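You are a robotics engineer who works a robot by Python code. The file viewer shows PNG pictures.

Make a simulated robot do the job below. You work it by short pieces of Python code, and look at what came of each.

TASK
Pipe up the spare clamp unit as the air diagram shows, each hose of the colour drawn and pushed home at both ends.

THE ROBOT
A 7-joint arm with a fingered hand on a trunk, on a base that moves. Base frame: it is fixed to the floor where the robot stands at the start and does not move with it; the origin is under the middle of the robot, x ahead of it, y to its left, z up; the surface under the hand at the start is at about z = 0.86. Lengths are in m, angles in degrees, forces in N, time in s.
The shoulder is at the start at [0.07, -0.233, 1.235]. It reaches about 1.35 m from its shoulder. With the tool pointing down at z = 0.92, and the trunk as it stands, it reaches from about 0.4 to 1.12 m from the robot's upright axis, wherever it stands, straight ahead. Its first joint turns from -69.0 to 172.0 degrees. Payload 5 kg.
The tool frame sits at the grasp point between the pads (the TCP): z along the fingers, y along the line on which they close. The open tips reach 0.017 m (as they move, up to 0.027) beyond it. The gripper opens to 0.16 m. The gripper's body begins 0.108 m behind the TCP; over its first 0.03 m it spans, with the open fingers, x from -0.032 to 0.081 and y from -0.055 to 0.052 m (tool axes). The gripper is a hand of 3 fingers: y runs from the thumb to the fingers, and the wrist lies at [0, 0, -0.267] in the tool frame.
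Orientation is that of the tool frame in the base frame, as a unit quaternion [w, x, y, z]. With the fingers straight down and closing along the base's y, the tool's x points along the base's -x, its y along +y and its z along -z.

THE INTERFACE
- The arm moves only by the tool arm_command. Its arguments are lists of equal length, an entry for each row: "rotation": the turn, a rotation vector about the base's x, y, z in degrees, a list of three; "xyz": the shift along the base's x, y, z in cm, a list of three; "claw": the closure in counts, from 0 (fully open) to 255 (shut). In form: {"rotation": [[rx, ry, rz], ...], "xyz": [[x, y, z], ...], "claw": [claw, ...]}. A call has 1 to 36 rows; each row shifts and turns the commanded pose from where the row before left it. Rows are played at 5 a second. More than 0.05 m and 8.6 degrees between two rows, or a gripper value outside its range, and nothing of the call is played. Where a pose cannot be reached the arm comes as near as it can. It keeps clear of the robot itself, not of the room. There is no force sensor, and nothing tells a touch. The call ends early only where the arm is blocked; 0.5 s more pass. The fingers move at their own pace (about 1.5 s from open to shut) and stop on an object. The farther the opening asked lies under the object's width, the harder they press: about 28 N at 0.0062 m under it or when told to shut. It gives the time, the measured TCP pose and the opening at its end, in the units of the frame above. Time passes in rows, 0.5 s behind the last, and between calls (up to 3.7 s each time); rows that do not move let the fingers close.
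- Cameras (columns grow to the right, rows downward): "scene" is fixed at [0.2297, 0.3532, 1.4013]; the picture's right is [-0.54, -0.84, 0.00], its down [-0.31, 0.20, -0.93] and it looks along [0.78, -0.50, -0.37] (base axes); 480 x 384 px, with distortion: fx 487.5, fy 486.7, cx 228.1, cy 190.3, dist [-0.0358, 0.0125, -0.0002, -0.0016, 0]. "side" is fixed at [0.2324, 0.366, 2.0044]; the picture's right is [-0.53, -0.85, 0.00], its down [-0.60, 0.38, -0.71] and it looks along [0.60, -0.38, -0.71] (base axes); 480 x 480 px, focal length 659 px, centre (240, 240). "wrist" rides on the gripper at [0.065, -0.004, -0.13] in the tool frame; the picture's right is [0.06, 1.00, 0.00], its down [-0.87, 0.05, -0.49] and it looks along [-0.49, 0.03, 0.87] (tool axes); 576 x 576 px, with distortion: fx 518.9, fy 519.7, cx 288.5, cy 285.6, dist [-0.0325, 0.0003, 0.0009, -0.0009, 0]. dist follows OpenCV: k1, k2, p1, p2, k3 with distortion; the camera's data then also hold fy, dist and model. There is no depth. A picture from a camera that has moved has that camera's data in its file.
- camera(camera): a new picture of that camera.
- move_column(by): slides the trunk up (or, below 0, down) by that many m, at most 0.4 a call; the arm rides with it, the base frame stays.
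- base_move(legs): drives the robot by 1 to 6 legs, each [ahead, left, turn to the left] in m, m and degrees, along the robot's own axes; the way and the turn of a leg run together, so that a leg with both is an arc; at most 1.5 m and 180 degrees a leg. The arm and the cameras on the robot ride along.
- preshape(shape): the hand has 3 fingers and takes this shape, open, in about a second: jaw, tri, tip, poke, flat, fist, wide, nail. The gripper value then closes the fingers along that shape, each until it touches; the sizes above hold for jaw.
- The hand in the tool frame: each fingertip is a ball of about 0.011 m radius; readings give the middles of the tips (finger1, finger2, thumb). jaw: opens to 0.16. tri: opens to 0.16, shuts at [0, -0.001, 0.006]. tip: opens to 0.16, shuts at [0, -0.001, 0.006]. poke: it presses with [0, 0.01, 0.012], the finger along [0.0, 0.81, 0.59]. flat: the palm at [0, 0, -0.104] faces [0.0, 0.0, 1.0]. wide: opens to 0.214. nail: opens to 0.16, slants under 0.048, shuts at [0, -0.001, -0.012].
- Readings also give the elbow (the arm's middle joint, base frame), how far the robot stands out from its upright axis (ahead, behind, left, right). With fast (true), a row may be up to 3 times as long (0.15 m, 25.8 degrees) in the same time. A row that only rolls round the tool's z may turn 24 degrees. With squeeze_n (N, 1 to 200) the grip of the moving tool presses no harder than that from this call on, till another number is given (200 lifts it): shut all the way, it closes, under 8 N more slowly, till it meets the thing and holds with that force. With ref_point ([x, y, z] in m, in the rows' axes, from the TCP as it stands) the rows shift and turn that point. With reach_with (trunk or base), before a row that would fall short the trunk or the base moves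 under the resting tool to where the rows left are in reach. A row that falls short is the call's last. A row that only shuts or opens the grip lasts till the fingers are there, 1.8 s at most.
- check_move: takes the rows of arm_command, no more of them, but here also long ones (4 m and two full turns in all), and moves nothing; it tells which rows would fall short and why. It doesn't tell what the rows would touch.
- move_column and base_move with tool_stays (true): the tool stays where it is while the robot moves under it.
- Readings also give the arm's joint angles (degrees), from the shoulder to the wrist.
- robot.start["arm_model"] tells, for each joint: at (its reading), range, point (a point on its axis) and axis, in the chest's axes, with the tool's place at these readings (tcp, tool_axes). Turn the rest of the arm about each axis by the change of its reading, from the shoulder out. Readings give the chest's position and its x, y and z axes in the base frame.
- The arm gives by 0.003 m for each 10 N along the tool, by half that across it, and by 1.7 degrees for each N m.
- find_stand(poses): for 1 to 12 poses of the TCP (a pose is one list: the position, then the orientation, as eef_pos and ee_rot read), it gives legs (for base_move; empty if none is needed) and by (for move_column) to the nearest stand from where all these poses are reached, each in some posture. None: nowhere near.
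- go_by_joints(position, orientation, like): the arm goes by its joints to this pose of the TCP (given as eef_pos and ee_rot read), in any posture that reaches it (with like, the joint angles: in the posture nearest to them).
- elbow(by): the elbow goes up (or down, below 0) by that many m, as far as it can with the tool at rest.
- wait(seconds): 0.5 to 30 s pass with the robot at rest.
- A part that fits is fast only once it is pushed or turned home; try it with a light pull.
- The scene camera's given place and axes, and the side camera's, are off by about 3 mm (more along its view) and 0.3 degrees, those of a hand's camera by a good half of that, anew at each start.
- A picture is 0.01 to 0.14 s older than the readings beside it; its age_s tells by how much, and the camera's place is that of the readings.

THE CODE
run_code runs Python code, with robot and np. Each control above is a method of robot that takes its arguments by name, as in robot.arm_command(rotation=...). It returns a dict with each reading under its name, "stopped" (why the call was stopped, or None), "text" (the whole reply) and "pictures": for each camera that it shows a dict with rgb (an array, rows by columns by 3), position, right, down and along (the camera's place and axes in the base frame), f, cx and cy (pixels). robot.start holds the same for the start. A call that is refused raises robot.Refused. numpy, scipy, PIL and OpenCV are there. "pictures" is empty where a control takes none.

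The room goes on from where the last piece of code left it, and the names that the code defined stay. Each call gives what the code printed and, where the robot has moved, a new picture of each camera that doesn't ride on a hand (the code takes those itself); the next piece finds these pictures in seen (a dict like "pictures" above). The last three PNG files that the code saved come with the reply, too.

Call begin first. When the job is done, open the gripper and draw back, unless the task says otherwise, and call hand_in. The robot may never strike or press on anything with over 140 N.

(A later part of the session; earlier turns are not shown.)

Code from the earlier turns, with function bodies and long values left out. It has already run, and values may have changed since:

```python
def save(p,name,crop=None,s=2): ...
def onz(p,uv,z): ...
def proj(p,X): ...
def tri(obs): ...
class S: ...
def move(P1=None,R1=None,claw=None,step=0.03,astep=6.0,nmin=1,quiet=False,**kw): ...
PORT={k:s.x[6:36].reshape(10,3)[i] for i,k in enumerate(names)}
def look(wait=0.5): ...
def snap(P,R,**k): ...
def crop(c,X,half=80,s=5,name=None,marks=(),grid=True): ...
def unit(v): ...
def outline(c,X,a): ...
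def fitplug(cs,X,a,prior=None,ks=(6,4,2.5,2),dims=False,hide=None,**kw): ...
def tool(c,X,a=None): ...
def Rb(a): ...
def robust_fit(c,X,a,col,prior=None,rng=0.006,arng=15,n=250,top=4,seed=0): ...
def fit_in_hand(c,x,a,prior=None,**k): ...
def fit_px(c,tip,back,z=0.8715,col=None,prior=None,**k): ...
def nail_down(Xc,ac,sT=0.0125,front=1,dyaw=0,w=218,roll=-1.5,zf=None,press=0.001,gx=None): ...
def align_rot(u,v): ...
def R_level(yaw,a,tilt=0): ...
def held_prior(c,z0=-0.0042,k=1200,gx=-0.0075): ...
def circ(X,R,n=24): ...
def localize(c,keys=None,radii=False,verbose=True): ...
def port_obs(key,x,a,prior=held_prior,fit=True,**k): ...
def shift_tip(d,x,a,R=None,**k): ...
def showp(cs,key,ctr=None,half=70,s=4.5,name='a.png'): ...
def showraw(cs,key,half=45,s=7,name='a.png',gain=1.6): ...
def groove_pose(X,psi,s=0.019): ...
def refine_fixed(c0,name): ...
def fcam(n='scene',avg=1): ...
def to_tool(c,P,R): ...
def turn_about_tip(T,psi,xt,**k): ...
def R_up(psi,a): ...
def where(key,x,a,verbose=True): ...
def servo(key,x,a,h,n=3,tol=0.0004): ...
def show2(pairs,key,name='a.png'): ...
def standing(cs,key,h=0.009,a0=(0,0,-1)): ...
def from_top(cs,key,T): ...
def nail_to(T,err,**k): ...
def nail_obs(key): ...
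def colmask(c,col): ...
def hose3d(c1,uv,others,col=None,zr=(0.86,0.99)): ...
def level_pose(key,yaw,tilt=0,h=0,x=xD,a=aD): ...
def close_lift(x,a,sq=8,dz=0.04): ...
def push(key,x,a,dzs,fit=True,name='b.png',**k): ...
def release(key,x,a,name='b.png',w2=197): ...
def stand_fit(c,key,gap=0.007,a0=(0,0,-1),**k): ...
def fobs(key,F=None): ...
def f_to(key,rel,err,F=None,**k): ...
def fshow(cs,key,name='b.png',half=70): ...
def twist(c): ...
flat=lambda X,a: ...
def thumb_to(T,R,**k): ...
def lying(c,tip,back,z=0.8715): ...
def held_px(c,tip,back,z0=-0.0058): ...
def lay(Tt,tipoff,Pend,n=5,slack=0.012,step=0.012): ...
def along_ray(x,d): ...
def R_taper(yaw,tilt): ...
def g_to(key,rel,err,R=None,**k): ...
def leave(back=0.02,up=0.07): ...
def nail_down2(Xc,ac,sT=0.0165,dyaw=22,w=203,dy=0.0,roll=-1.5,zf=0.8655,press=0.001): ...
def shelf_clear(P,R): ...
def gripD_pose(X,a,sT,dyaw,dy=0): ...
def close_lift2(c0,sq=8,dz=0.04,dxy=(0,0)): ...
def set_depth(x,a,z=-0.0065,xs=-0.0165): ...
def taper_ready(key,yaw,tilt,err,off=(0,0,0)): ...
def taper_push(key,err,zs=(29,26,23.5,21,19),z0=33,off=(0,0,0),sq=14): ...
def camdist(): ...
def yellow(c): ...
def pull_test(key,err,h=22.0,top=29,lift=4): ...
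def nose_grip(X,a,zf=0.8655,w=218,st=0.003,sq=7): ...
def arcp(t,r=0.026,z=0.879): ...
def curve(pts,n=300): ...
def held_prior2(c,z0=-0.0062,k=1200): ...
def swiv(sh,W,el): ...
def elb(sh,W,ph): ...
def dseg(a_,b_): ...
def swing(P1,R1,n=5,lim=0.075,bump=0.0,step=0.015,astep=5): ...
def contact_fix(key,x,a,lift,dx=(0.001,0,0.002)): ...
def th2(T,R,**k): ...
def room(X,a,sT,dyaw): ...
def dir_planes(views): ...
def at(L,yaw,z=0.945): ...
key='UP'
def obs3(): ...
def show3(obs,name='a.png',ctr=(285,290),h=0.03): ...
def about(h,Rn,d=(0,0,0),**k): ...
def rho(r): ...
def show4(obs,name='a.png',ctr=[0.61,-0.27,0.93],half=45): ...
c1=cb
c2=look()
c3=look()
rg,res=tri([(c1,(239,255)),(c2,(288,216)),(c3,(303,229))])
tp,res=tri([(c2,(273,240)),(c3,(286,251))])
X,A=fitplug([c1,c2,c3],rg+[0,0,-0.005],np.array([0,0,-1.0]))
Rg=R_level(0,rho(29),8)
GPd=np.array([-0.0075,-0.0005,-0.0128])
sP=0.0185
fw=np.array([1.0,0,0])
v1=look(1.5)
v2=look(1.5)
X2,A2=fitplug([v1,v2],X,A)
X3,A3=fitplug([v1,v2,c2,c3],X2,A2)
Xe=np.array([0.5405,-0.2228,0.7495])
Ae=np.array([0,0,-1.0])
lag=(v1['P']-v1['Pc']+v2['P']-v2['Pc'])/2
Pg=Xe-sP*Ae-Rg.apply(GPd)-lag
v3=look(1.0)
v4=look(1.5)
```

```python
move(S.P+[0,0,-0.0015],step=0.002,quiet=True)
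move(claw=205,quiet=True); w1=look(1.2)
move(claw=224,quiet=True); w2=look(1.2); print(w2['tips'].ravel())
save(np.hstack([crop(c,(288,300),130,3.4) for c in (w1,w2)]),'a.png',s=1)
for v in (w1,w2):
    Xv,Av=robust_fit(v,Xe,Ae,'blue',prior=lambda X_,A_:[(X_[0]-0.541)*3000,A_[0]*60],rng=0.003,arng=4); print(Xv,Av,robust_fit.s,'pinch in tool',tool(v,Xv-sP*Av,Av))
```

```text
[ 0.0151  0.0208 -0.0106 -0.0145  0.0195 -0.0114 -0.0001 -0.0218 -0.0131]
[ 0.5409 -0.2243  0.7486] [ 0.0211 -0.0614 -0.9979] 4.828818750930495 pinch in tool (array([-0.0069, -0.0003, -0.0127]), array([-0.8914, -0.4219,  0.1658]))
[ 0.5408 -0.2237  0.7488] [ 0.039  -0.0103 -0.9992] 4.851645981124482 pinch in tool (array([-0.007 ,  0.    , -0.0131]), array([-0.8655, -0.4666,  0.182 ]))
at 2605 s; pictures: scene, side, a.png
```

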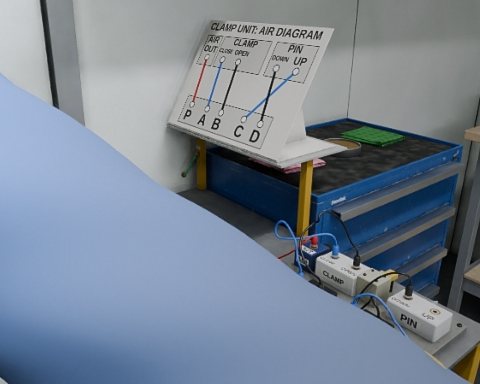

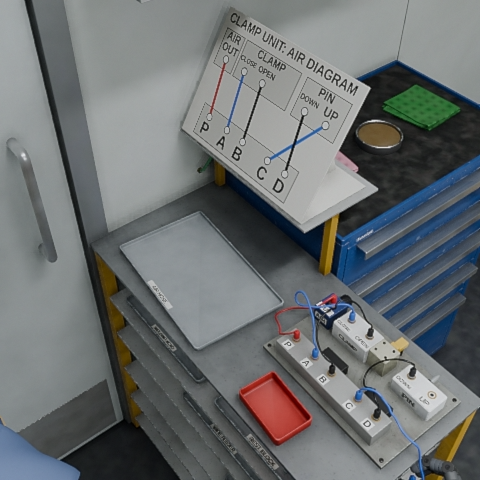

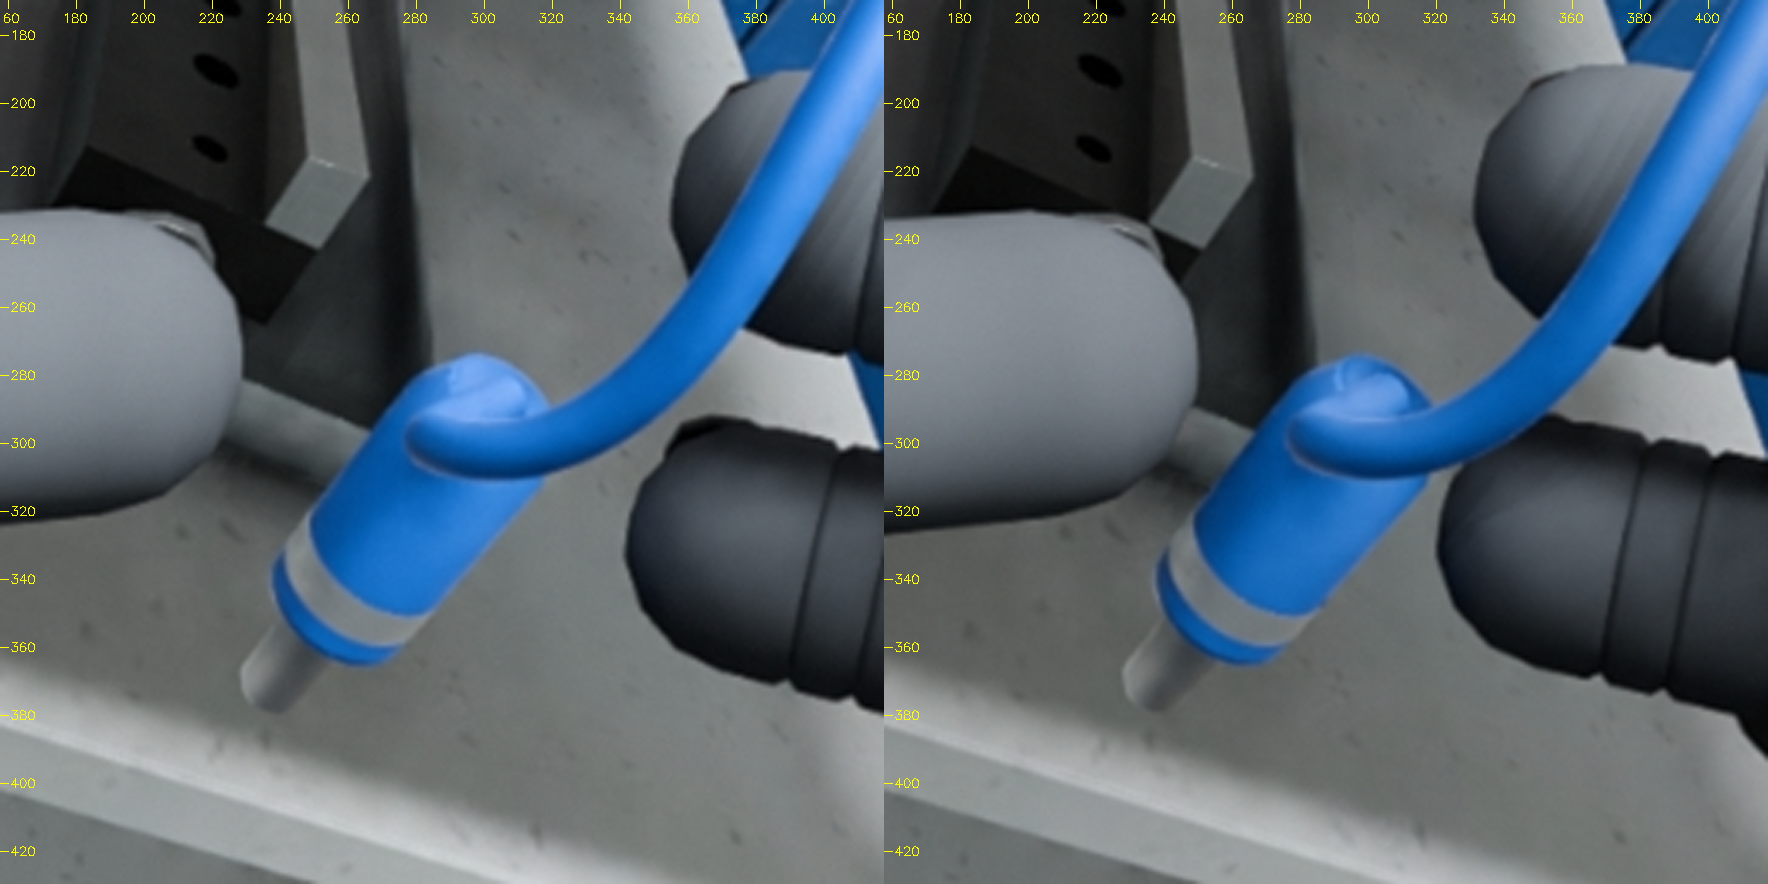

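```python
x0,a0=tool(w2,*w2['fit'])
move(claw=255,squeeze_n=10,quiet=True); w3=look(2.0); print(w3['tips'].ravel())
x,a=fit_in_hand(w3,x0,a0,prior=held_prior2(w3,-0.0128),rng=0.002,arng=5)
move(claw=255,squeeze_n=25,quiet=True); w4=look(1.5); print(w4['tips'].ravel())
x,a=fit_in_hand(w4,x,a,prior=held_prior2(w4,-0.0128),rng=0.002,arng=5)
save(np.hstack([crop(c,(288,300),130,3.4,marks=outline(c,*c['fit'])) for c in (w3,w4)]),'a.png',s=1)
```

```text
[ 0.0147  0.0051 -0.0144 -0.0154  0.0121 -0.0105  0.0006 -0.0137 -0.0135]
plug world [ 0.541  -0.2222  0.7479] [ 0.0351  0.103  -0.9941] tool [-0.0231 -0.0103 -0.0095] [-0.8075 -0.5637  0.1737] score 4.51
[ 0.0151  0.0009 -0.0162 -0.0154  0.0121 -0.0105  0.0004 -0.0117 -0.0155]
plug world [ 0.5409 -0.2228  0.7479] [ 0.032   0.1387 -0.9898] tool [-0.0234 -0.0098 -0.0095] [-0.7871 -0.5932  0.1689] score 4.51
at 2612 s; pictures: scene, side, a.png
```

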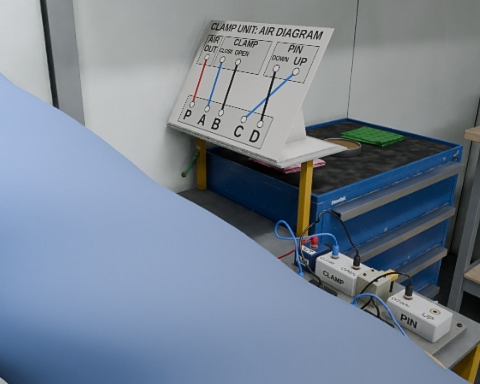

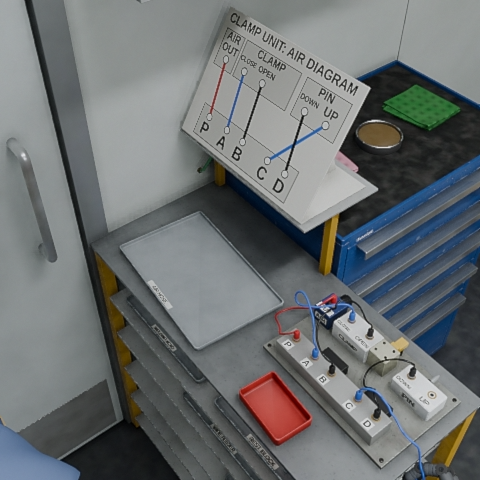

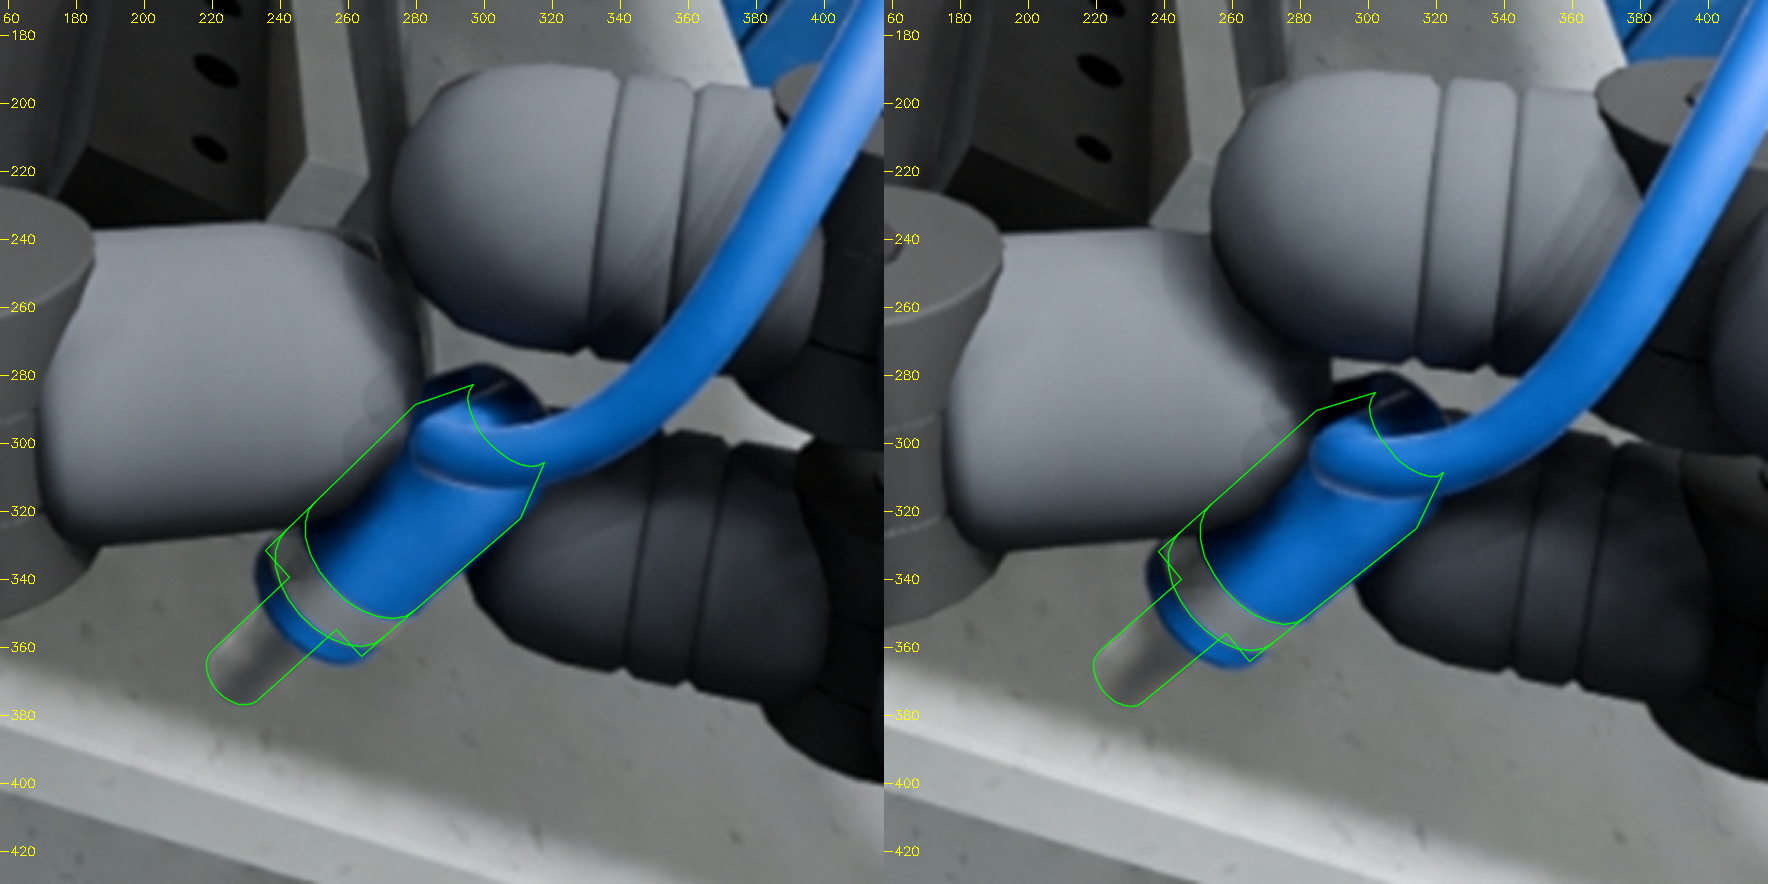

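```python
w5=look(3.0); x1,a1=fit_in_hand(w5,x,a,prior=held_prior2(w5,-0.0128),rng=0.002,arng=5); print(w5['tips'].ravel())
swing([0.51,-0.222,0.785],Rg,n=2,step=0.008,lim=0.09)
swing([0.50,-0.24,0.86],Rg,n=2,step=0.01,lim=0.09); O=[obs3()]
swing([0.51,-0.28,0.96],R_level(0,a,6),n=3,step=0.01,lim=0.09); O.append(obs3())
P,R=level_pose(key,-3,8,0.06,x,a)
swing(P,R,n=4,step=0.01,lim=0.09); O.append(obs3()); print(O[-1][0]['tips'].ravel())
show4(O,ctr=[0.60,-0.25,0.95],half=60)
```

```text
plug world [ 0.5411 -0.2227  0.748 ] [ 0.0348  0.1395 -0.9896] tool [-0.0231 -0.0098 -0.0094] [-0.7862 -0.5936  0.1716] score 4.46
[ 0.0151  0.0009 -0.0162 -0.0154  0.0121 -0.0105  0.0001 -0.0116 -0.0142]
camdist [0.228, 0.222] [48.0, 52.3, -86.0, 51.2, -21.1, 78.6, 91.5]
camdist [0.204, 0.187] [52.0, 56.9, -84.6, 57.7, -25.0, 76.5, 93.0]
no ring seen
camdist [0.181, 0.174, 0.167] [57.4, 59.4, -84.1, 62.3, -20.2, 76.3, 96.3]
camdist [0.163, 0.16, 0.163, 0.164] [54.7, 59.5, -74.7, 75.8, -21.3, 59.4, 101.1]
[ 0.0151  0.0009 -0.0162 -0.016   0.0128 -0.0105 -0.0002 -0.0118 -0.0137]
at 2630 s; pictures: scene, side, a.png
```

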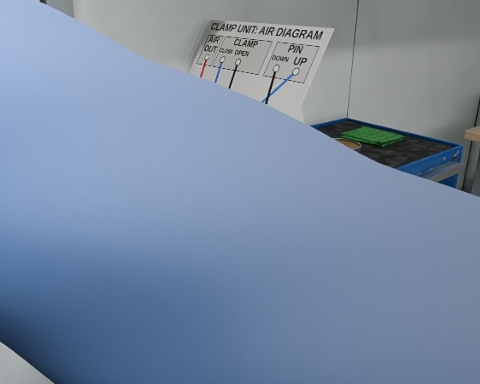

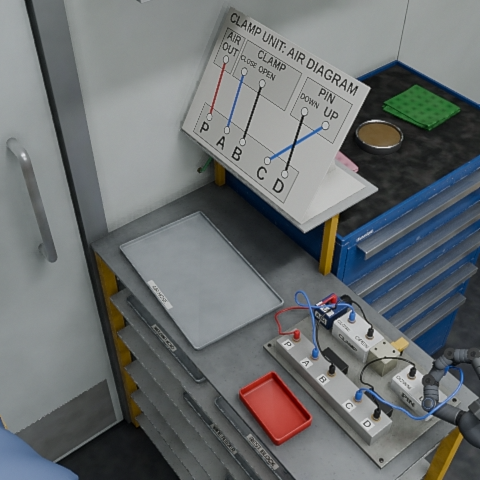

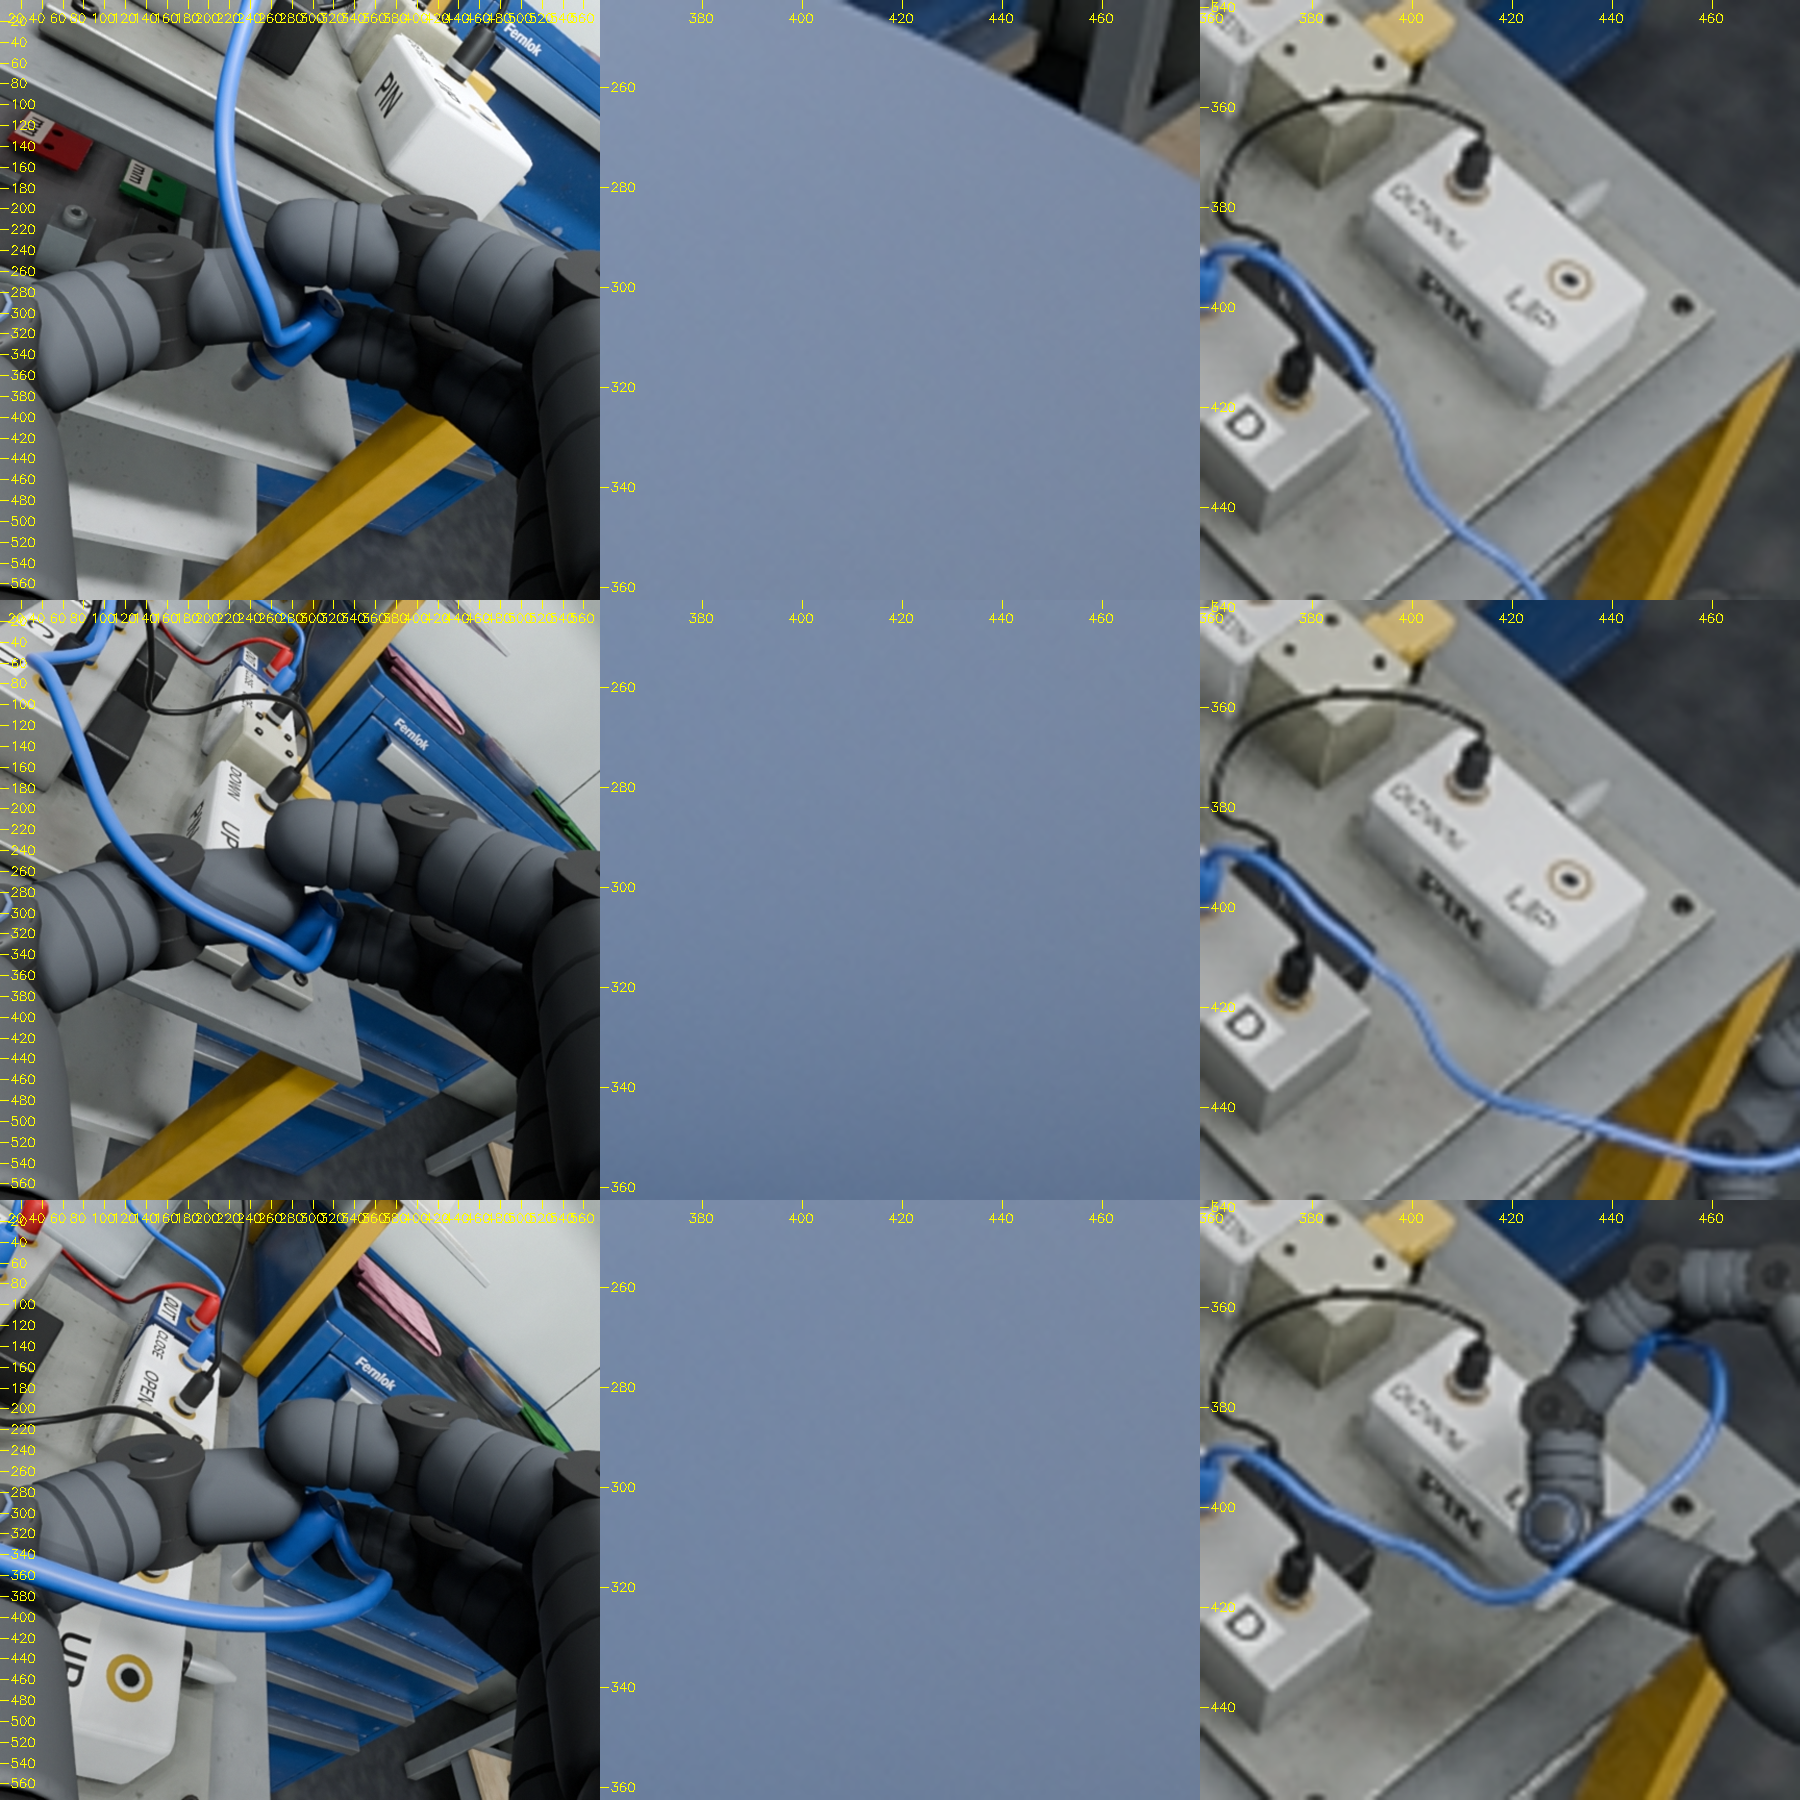

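```python
pr=lambda c:held_prior2(c,-0.0128)
c0,x1,a1,e=port_obs(key,x,a,prior=pr,rng=0.002,arng=5)
move(S.P+np.array([0,0,0.03])-e,step=0.006,quiet=True)
c1,x2,a2,e=port_obs(key,x1,a1,prior=pr,rng=0.0015,arng=4)
move(S.P+np.array([0,0,0.012])-e,step=0.005,quiet=True)
c2,x3,a3,e=port_obs(key,x2,a2,prior=pr,rng=0.0015,arng=4)
showp([c0,c1,c2],key,ctr=(250,360),half=100,s=3.2)
print(c2['tips'].ravel(),camdist())
```

```text
plug world [ 0.607  -0.3011  0.9889] [ 0.0412  0.0118 -0.9991] tool [-0.0226 -0.009  -0.0099] [-0.7793 -0.6022  0.1734] score 4.38
localize ['DOWN', 'UP'] d mm [-1.   0.1  0.1] rot [ 0.01 -0.   -0.06] res 0.13 
tip-hole mm [-2.1  0.7 66.1] axis [ 0.0412  0.0118 -0.9991]
plug world [ 0.6045 -0.303   0.9534] [-0.2224 -0.105  -0.9693] tool [-0.0238 -0.0071 -0.0144] [-0.8676 -0.4912 -0.0774] score 3.56
localize ['UP'] d mm [-0.9 -0.6  0.2] rot [-0.02  0.01 -0.02] res 0.15 
tip-hole mm [-7.8 -3.4 31.1] axis [-0.2227 -0.1052 -0.9692]
plug world [ 0.6175 -0.2987  0.9339] [ 0.0313  0.0154 -0.9994] tool [-0.0228 -0.009  -0.0096] [-0.7802 -0.6026  0.1678] score 4.87
localize ['UP'] d mm [-1.3 -0.   0.4] rot [-0.01  0.   -0.01] res 0.15 
tip-hole mm [ 8.1  3.1 11.4] axis [ 0.0313  0.0152 -0.9994]
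[ 0.0151  0.0009 -0.0162 -0.016   0.0128 -0.0105 -0.0002 -0.0118 -0.0137] (np.float64(0.187), array([0.2352, 0.1754, 1.2363]))
at 2635 s; pictures: scene, side, a.png
```

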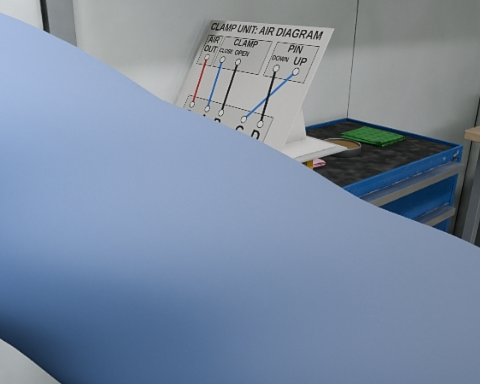

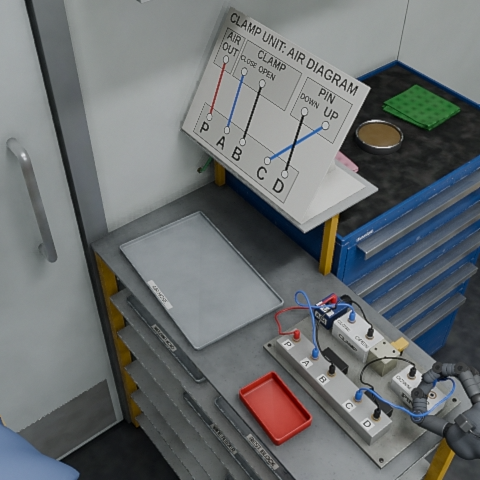

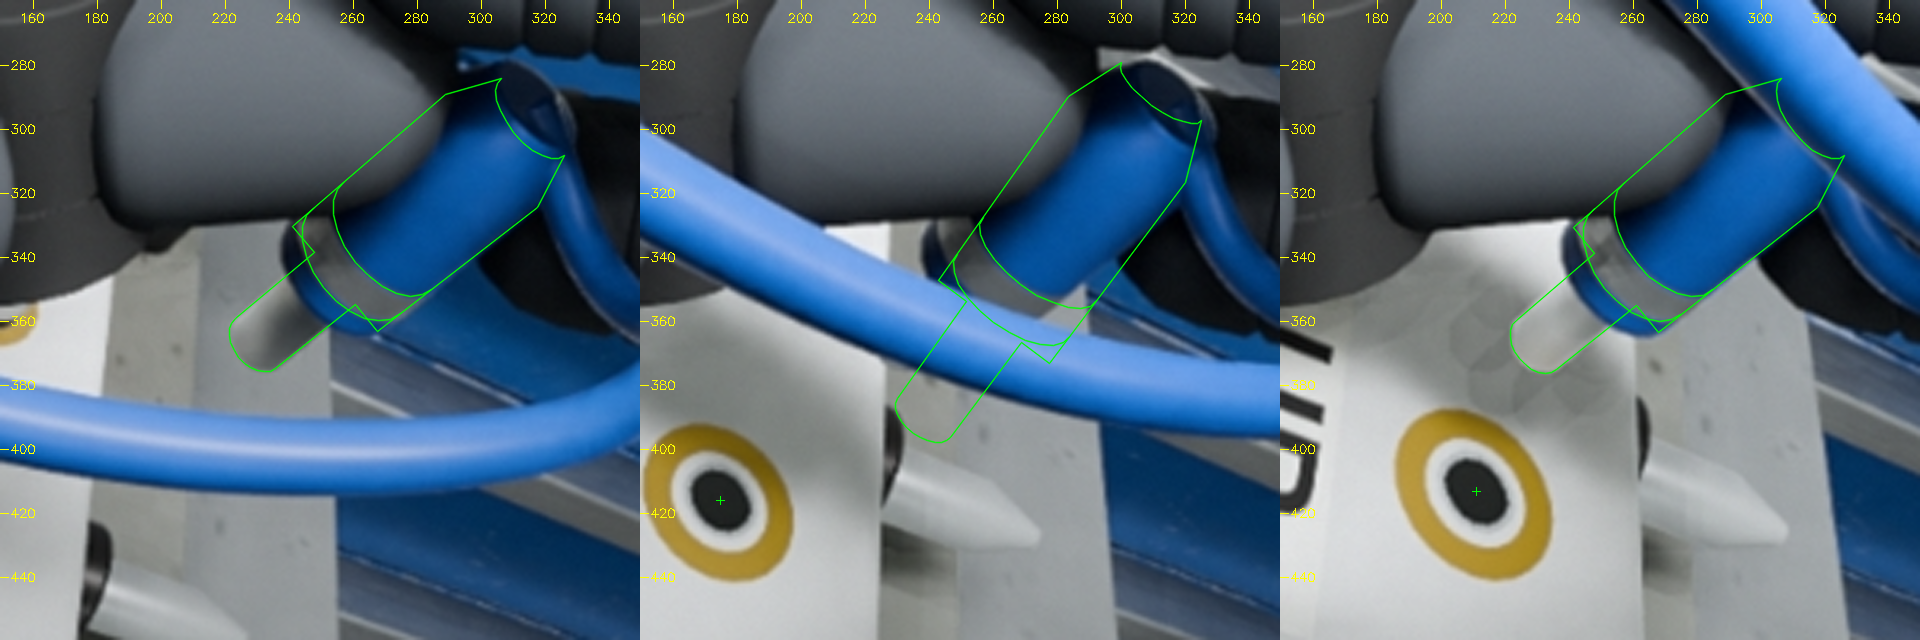

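```python
x=(x1+x3)/2; a=unit(a1+a3); print(x,a)
about(x+0.013*a,R_level(-3,a,9.7),d=(-0.008,-0.003,0))
c,e=servo(key,x,a,0.003)
cs=push(key,x,a,[0.0015,0.0015])
save(np.hstack([crop(v,(238,365),45,7,marks=[PORT[key]]) for v in [c]+cs]),'a.png',s=1)
```

```text
[-0.0227 -0.009  -0.0097] [-0.7797 -0.6024  0.1706]
localize ['UP'] d mm [-0.6  0.1  0.1] rot [-0.    0.   -0.01] res 0.14 
  tip-hole mm [ 0.3  0.7 10.7] axis [ 0.0068  0.0046 -1.    ] tips [ 0.0151  0.0009 -0.0162 -0.016   0.0128 -0.0105 -0.0002 -0.0118 -0.0137]
localize ['UP'] d mm [-0.5 -0.5  0.9] rot [-0.02 -0.01 -0.02] res 0.11 
  tip-hole mm [ 0.9 -0.1  2.9] axis [ 0.0069  0.0052 -1.    ] tips [ 0.0151  0.0009 -0.0162 -0.016   0.0128 -0.0105 -0.0002 -0.0118 -0.0137]
localize ['UP'] d mm [-0.5 -0.7  0.6] rot [-0.02 -0.01 -0.02] res 0.14 
  tip-hole mm [ 0.5 -0.6  3. ] axis [ 0.0068  0.0052 -1.    ] tips [ 0.0151  0.0009 -0.0162 -0.016   0.0128 -0.0105 -0.0002 -0.0118 -0.0137]
localize ['UP'] d mm [-0.8 -0.4  0.5] rot [-0.02 -0.   -0.02] res 0.14 
  tip-hole mm [0.  0.3 3. ] axis [ 0.0064  0.005  -1.    ] tips [ 0.0151  0.0009 -0.0162 -0.016   0.0128 -0.0105 -0.0002 -0.0118 -0.0137]
rigid tip-hole [-0.7  0.7  2.1] lag [-1.1  0.4  5.5] rot [ 0.3 -0.3 -2. ] tips [ 15.1   0.9 -16.2 -16.   12.8 -10.5  -0.2 -11.8 -13.7] ['UP']
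rigid tip-hole [-0.6  0.3  0.4] lag [-1.  -0.   5.3] rot [ 0.3 -0.3 -2. ] tips [ 15.1   0.9 -16.2 -16.   12.8 -10.5  -0.2 -11.8 -13.7] ['UP']
at 2641 s; pictures: scene, side, b.png, a.png
```

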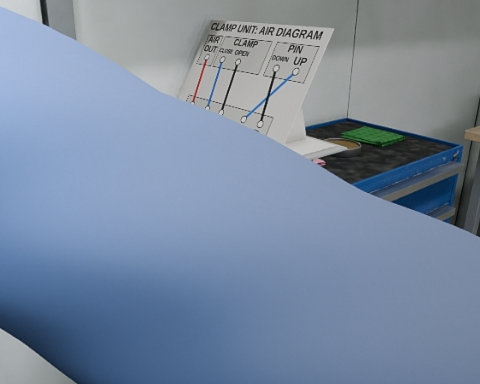

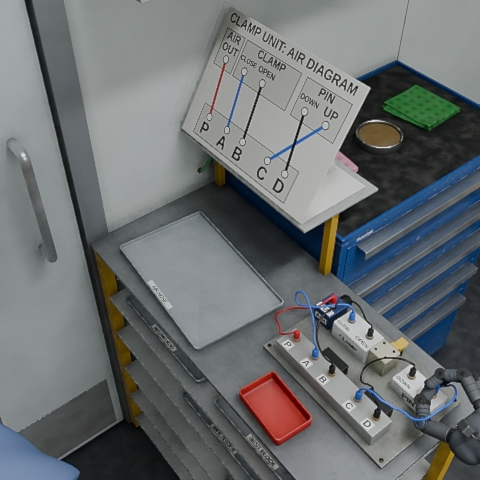

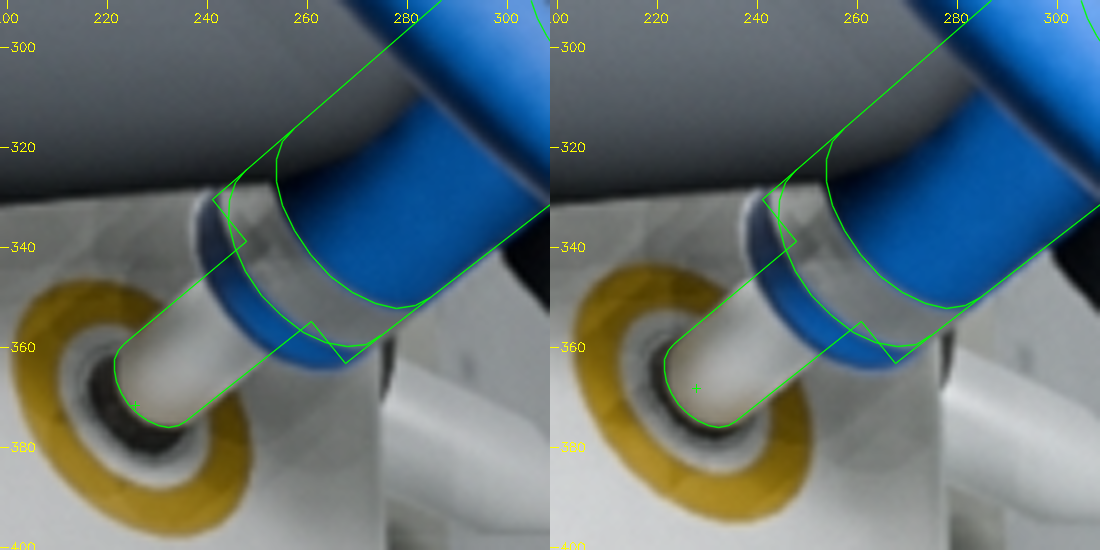

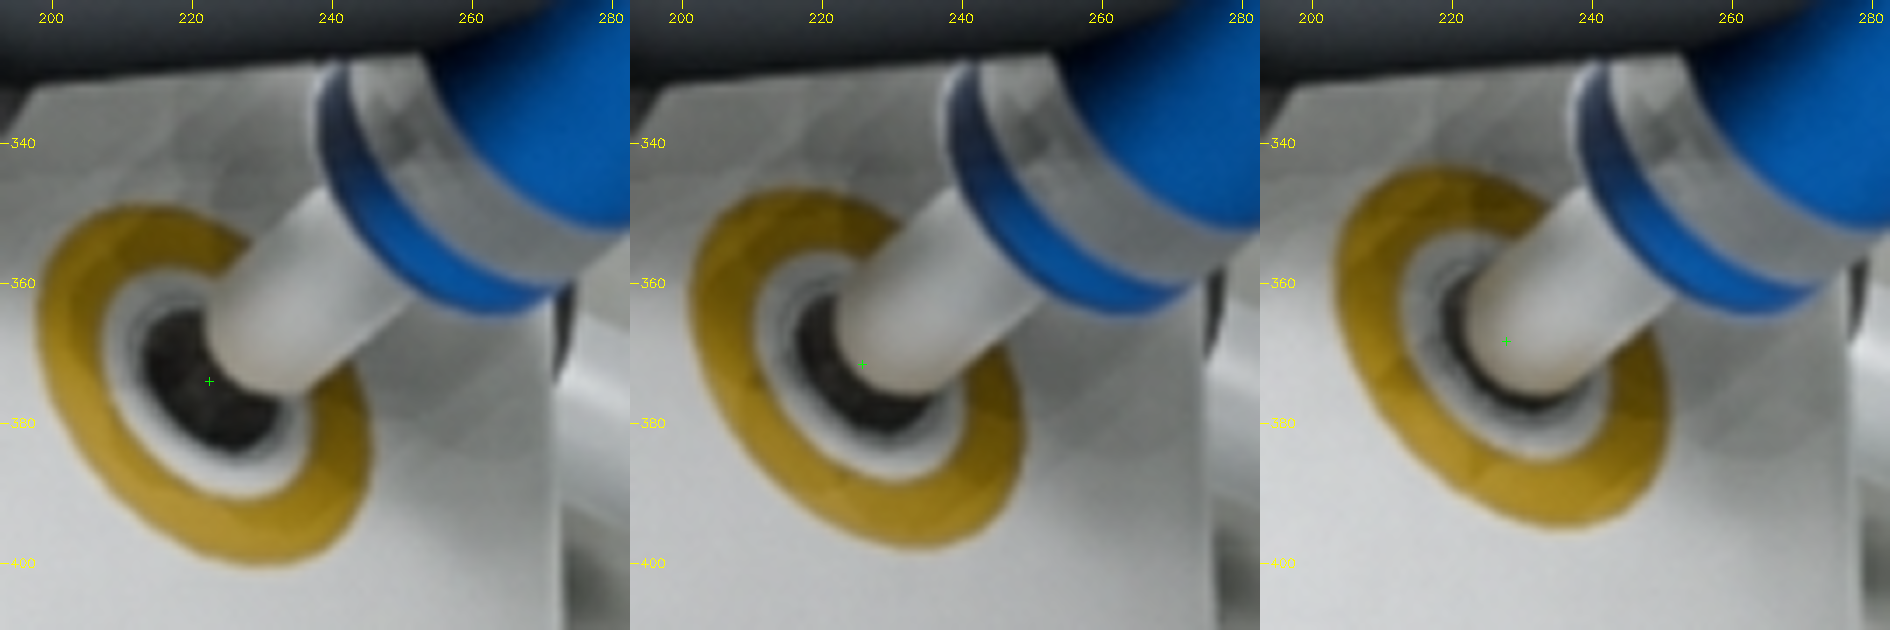

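```python
import inspect
cs=push(key,x,a,[[0.0003,-0.0001,-0.0013],0.0013,0.0013])
```

```text
rigid tip-hole [-0.1  0.6  0.1] lag [-0.9  0.4  6.3] rot [ 0.3 -0.3 -2. ] tips [ 15.1   0.9 -16.2 -16.   12.8 -10.5  -0.2 -11.8 -13.7] ['UP']
rigid tip-hole [ 0.4 -0.1 -1.8] lag [-0.4 -0.3  5.7] rot [ 0.3 -0.3 -2. ] tips [ 15.1   0.9 -16.2 -16.   12.8 -10.5  -0.2 -11.8 -13.7] ['UP']
rigid tip-hole [ 0.3  0.4 -2.5] lag [-0.5  0.2  6.3] rot [ 0.3 -0.3 -2. ] tips [ 15.1   0.9 -16.2 -16.   12.8 -10.5  -0.2 -11.8 -13.7] ['UP']
at 2644 s; pictures: scene, side, b.png
```

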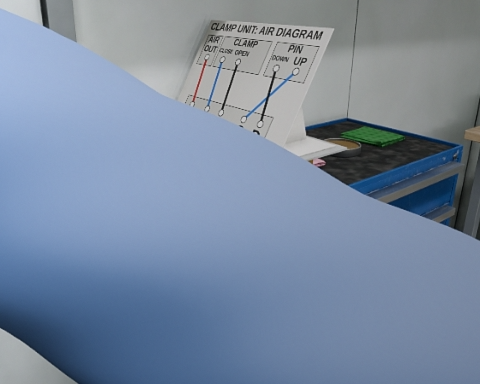

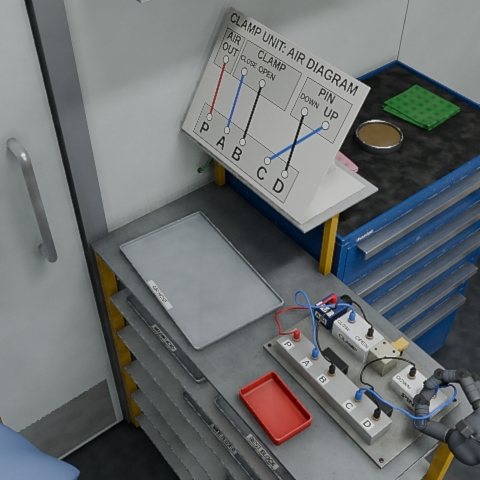

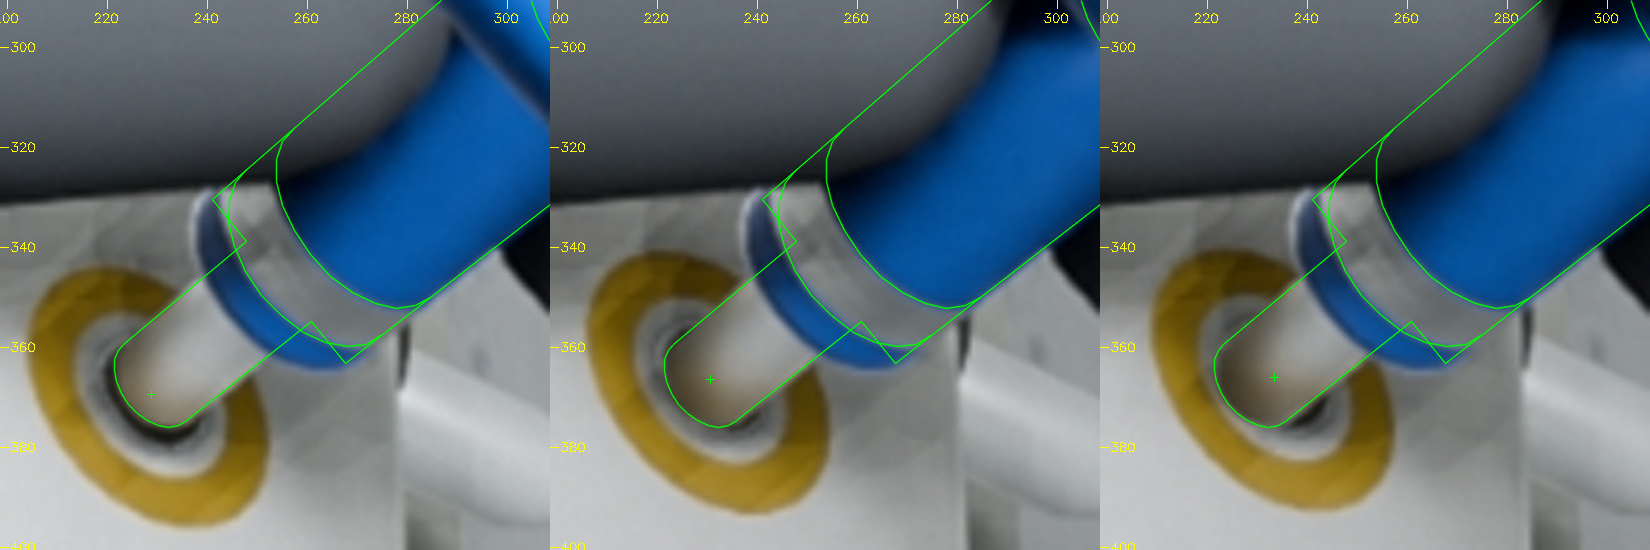

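```python
cs=push(key,x,a,[[-0.0001,-0.0002,-0.0015],0.0015,0.0015])
```

```text
rigid tip-hole [ 0.  -0.1 -3.1] lag [-0.6 -0.1  7.2] rot [ 0.3 -0.3 -1.9] tips [ 15.1   0.9 -16.2 -16.   12.8 -10.5   0.   -9.8 -15.1] ['UP']
rigid tip-hole [ 0.4 -0.7 -3.7] lag [-0.3 -0.6  8.1] rot [ 0.2 -0.2 -1.9] tips [ 15.4  -0.7 -15.2 -16.   12.8 -10.5   0.   -9.8 -15.1] ['UP']
rigid tip-hole [ 0.2 -0.4 -4.2] lag [-0.4 -0.3  9. ] rot [ 0.2 -0.2 -2. ] tips [ 15.4  -0.7 -15.2 -14.8  13.3  -8.5   0.   -9.8 -15.1] ['UP']
at 2648 s; pictures: scene, side, b.png
```

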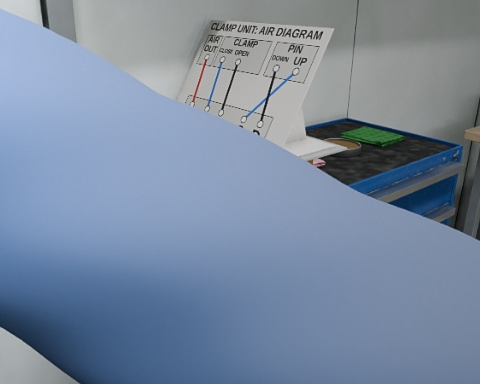

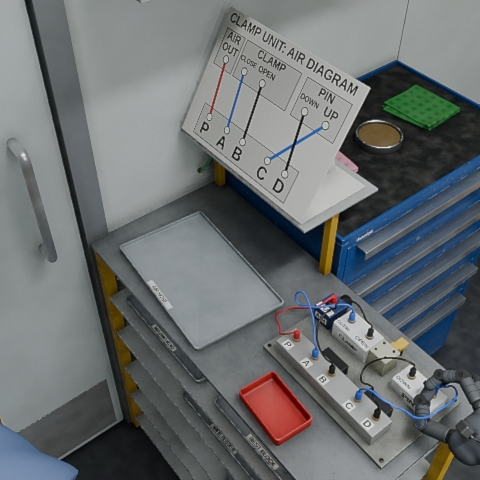

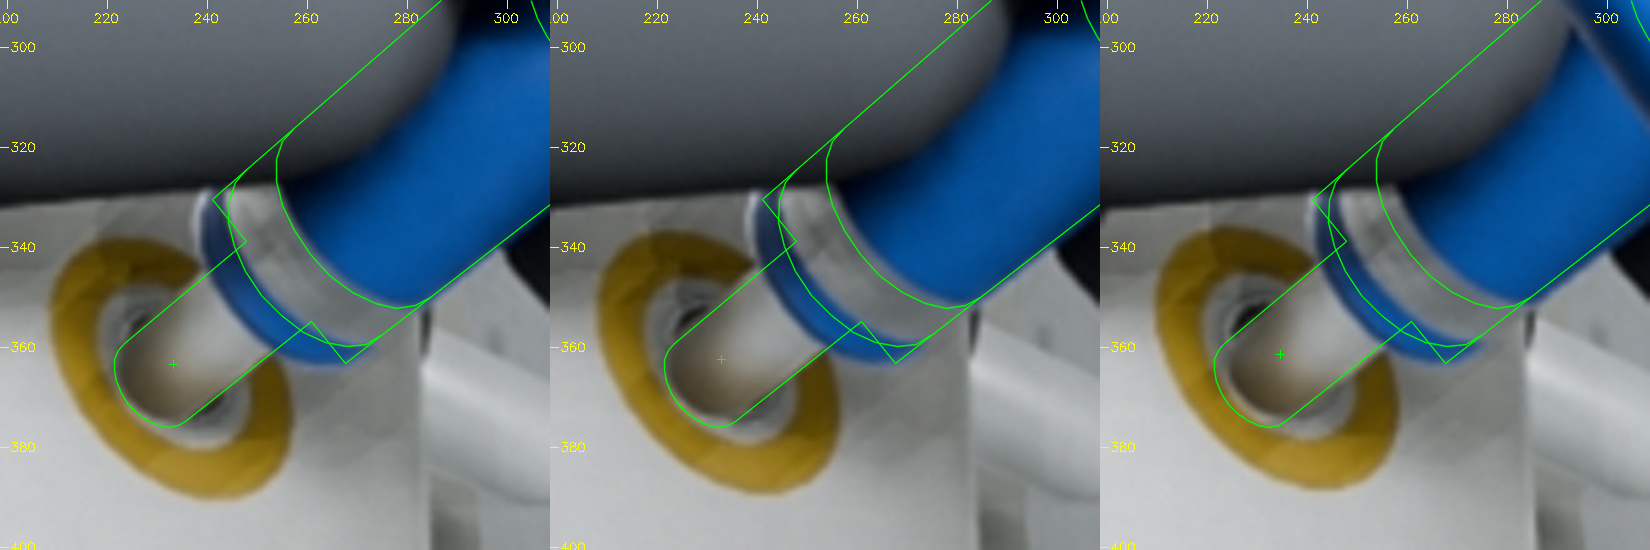

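```python
pz=PORT[key][2]
fits=[]
for c in cs:
    x2,a2=fit_in_hand(c,x+np.array([0.003,0,-0.002]),a,prior=lambda X,a_:[((X+0.013*a_)[2]-pz+0.0003)*2000],rng=0.003,arng=6)
    X,A=c['fit']; print('tip',np.round((X+0.013*A-PORT[key])*1e3,1),np.round(A,3),np.round(x2*1e3,1),np.round(a2,3)); fits.append((x2,a2))
    print('ray',unit(X+0.013*A-c['position']))
save(np.hstack([crop(v,proj(v,v['fit'][0]),60,5,marks=outline(v,*v['fit'])+[PORT[key]]) for v in cs]),'a.png',s=1)
move(S.P+[0,0,0.007],step=0.002,quiet=True)
o=obs3(); print((o[0]['P']-S.P)*1e3,o[0]['tips']*1e3)
```

```text
plug world [ 0.6072 -0.3011  0.9225] [ 0.1238 -0.0575 -0.9906] tool [-0.0204 -0.0081 -0.0115] [-0.7885 -0.5428  0.2893] score 4.54
tip [ 0.3 -0.2 -0.3] [ 0.124 -0.058 -0.991] [-20.4  -8.1 -11.5] [-0.788 -0.543  0.289]
ray [ 0.6559 -0.3767 -0.6541]
plug world [ 0.6069 -0.3012  0.9226] [ 0.0847 -0.0321 -0.9959] tool [-0.0197 -0.0081 -0.0123] [-0.7834 -0.5691  0.25  ] score 4.56
tip [-0.6  0.1 -0.3] [ 0.085 -0.032 -0.996] [-19.7  -8.1 -12.3] [-0.783 -0.569  0.25 ]
ray [ 0.6537 -0.3767 -0.6564]
plug world [ 0.6065 -0.3012  0.9226] [ 0.0817 -0.0286 -0.9962] tool [-0.0195 -0.0075 -0.0126] [-0.7815 -0.5729  0.2471] score 4.49
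tip [-1.   0.1 -0.3] [ 0.082 -0.029 -0.996] [-19.5  -7.5 -12.6] [-0.781 -0.573  0.247]
ray [ 0.6537 -0.38   -0.6544]
[-1.526   0.3644  6.4066] [[ 15.4  -0.7 -15.2]
 [-15.   13.   -9.1]
 [  0.   -9.8 -15.1]]
at 2650 s; pictures: scene, side, a.png
```

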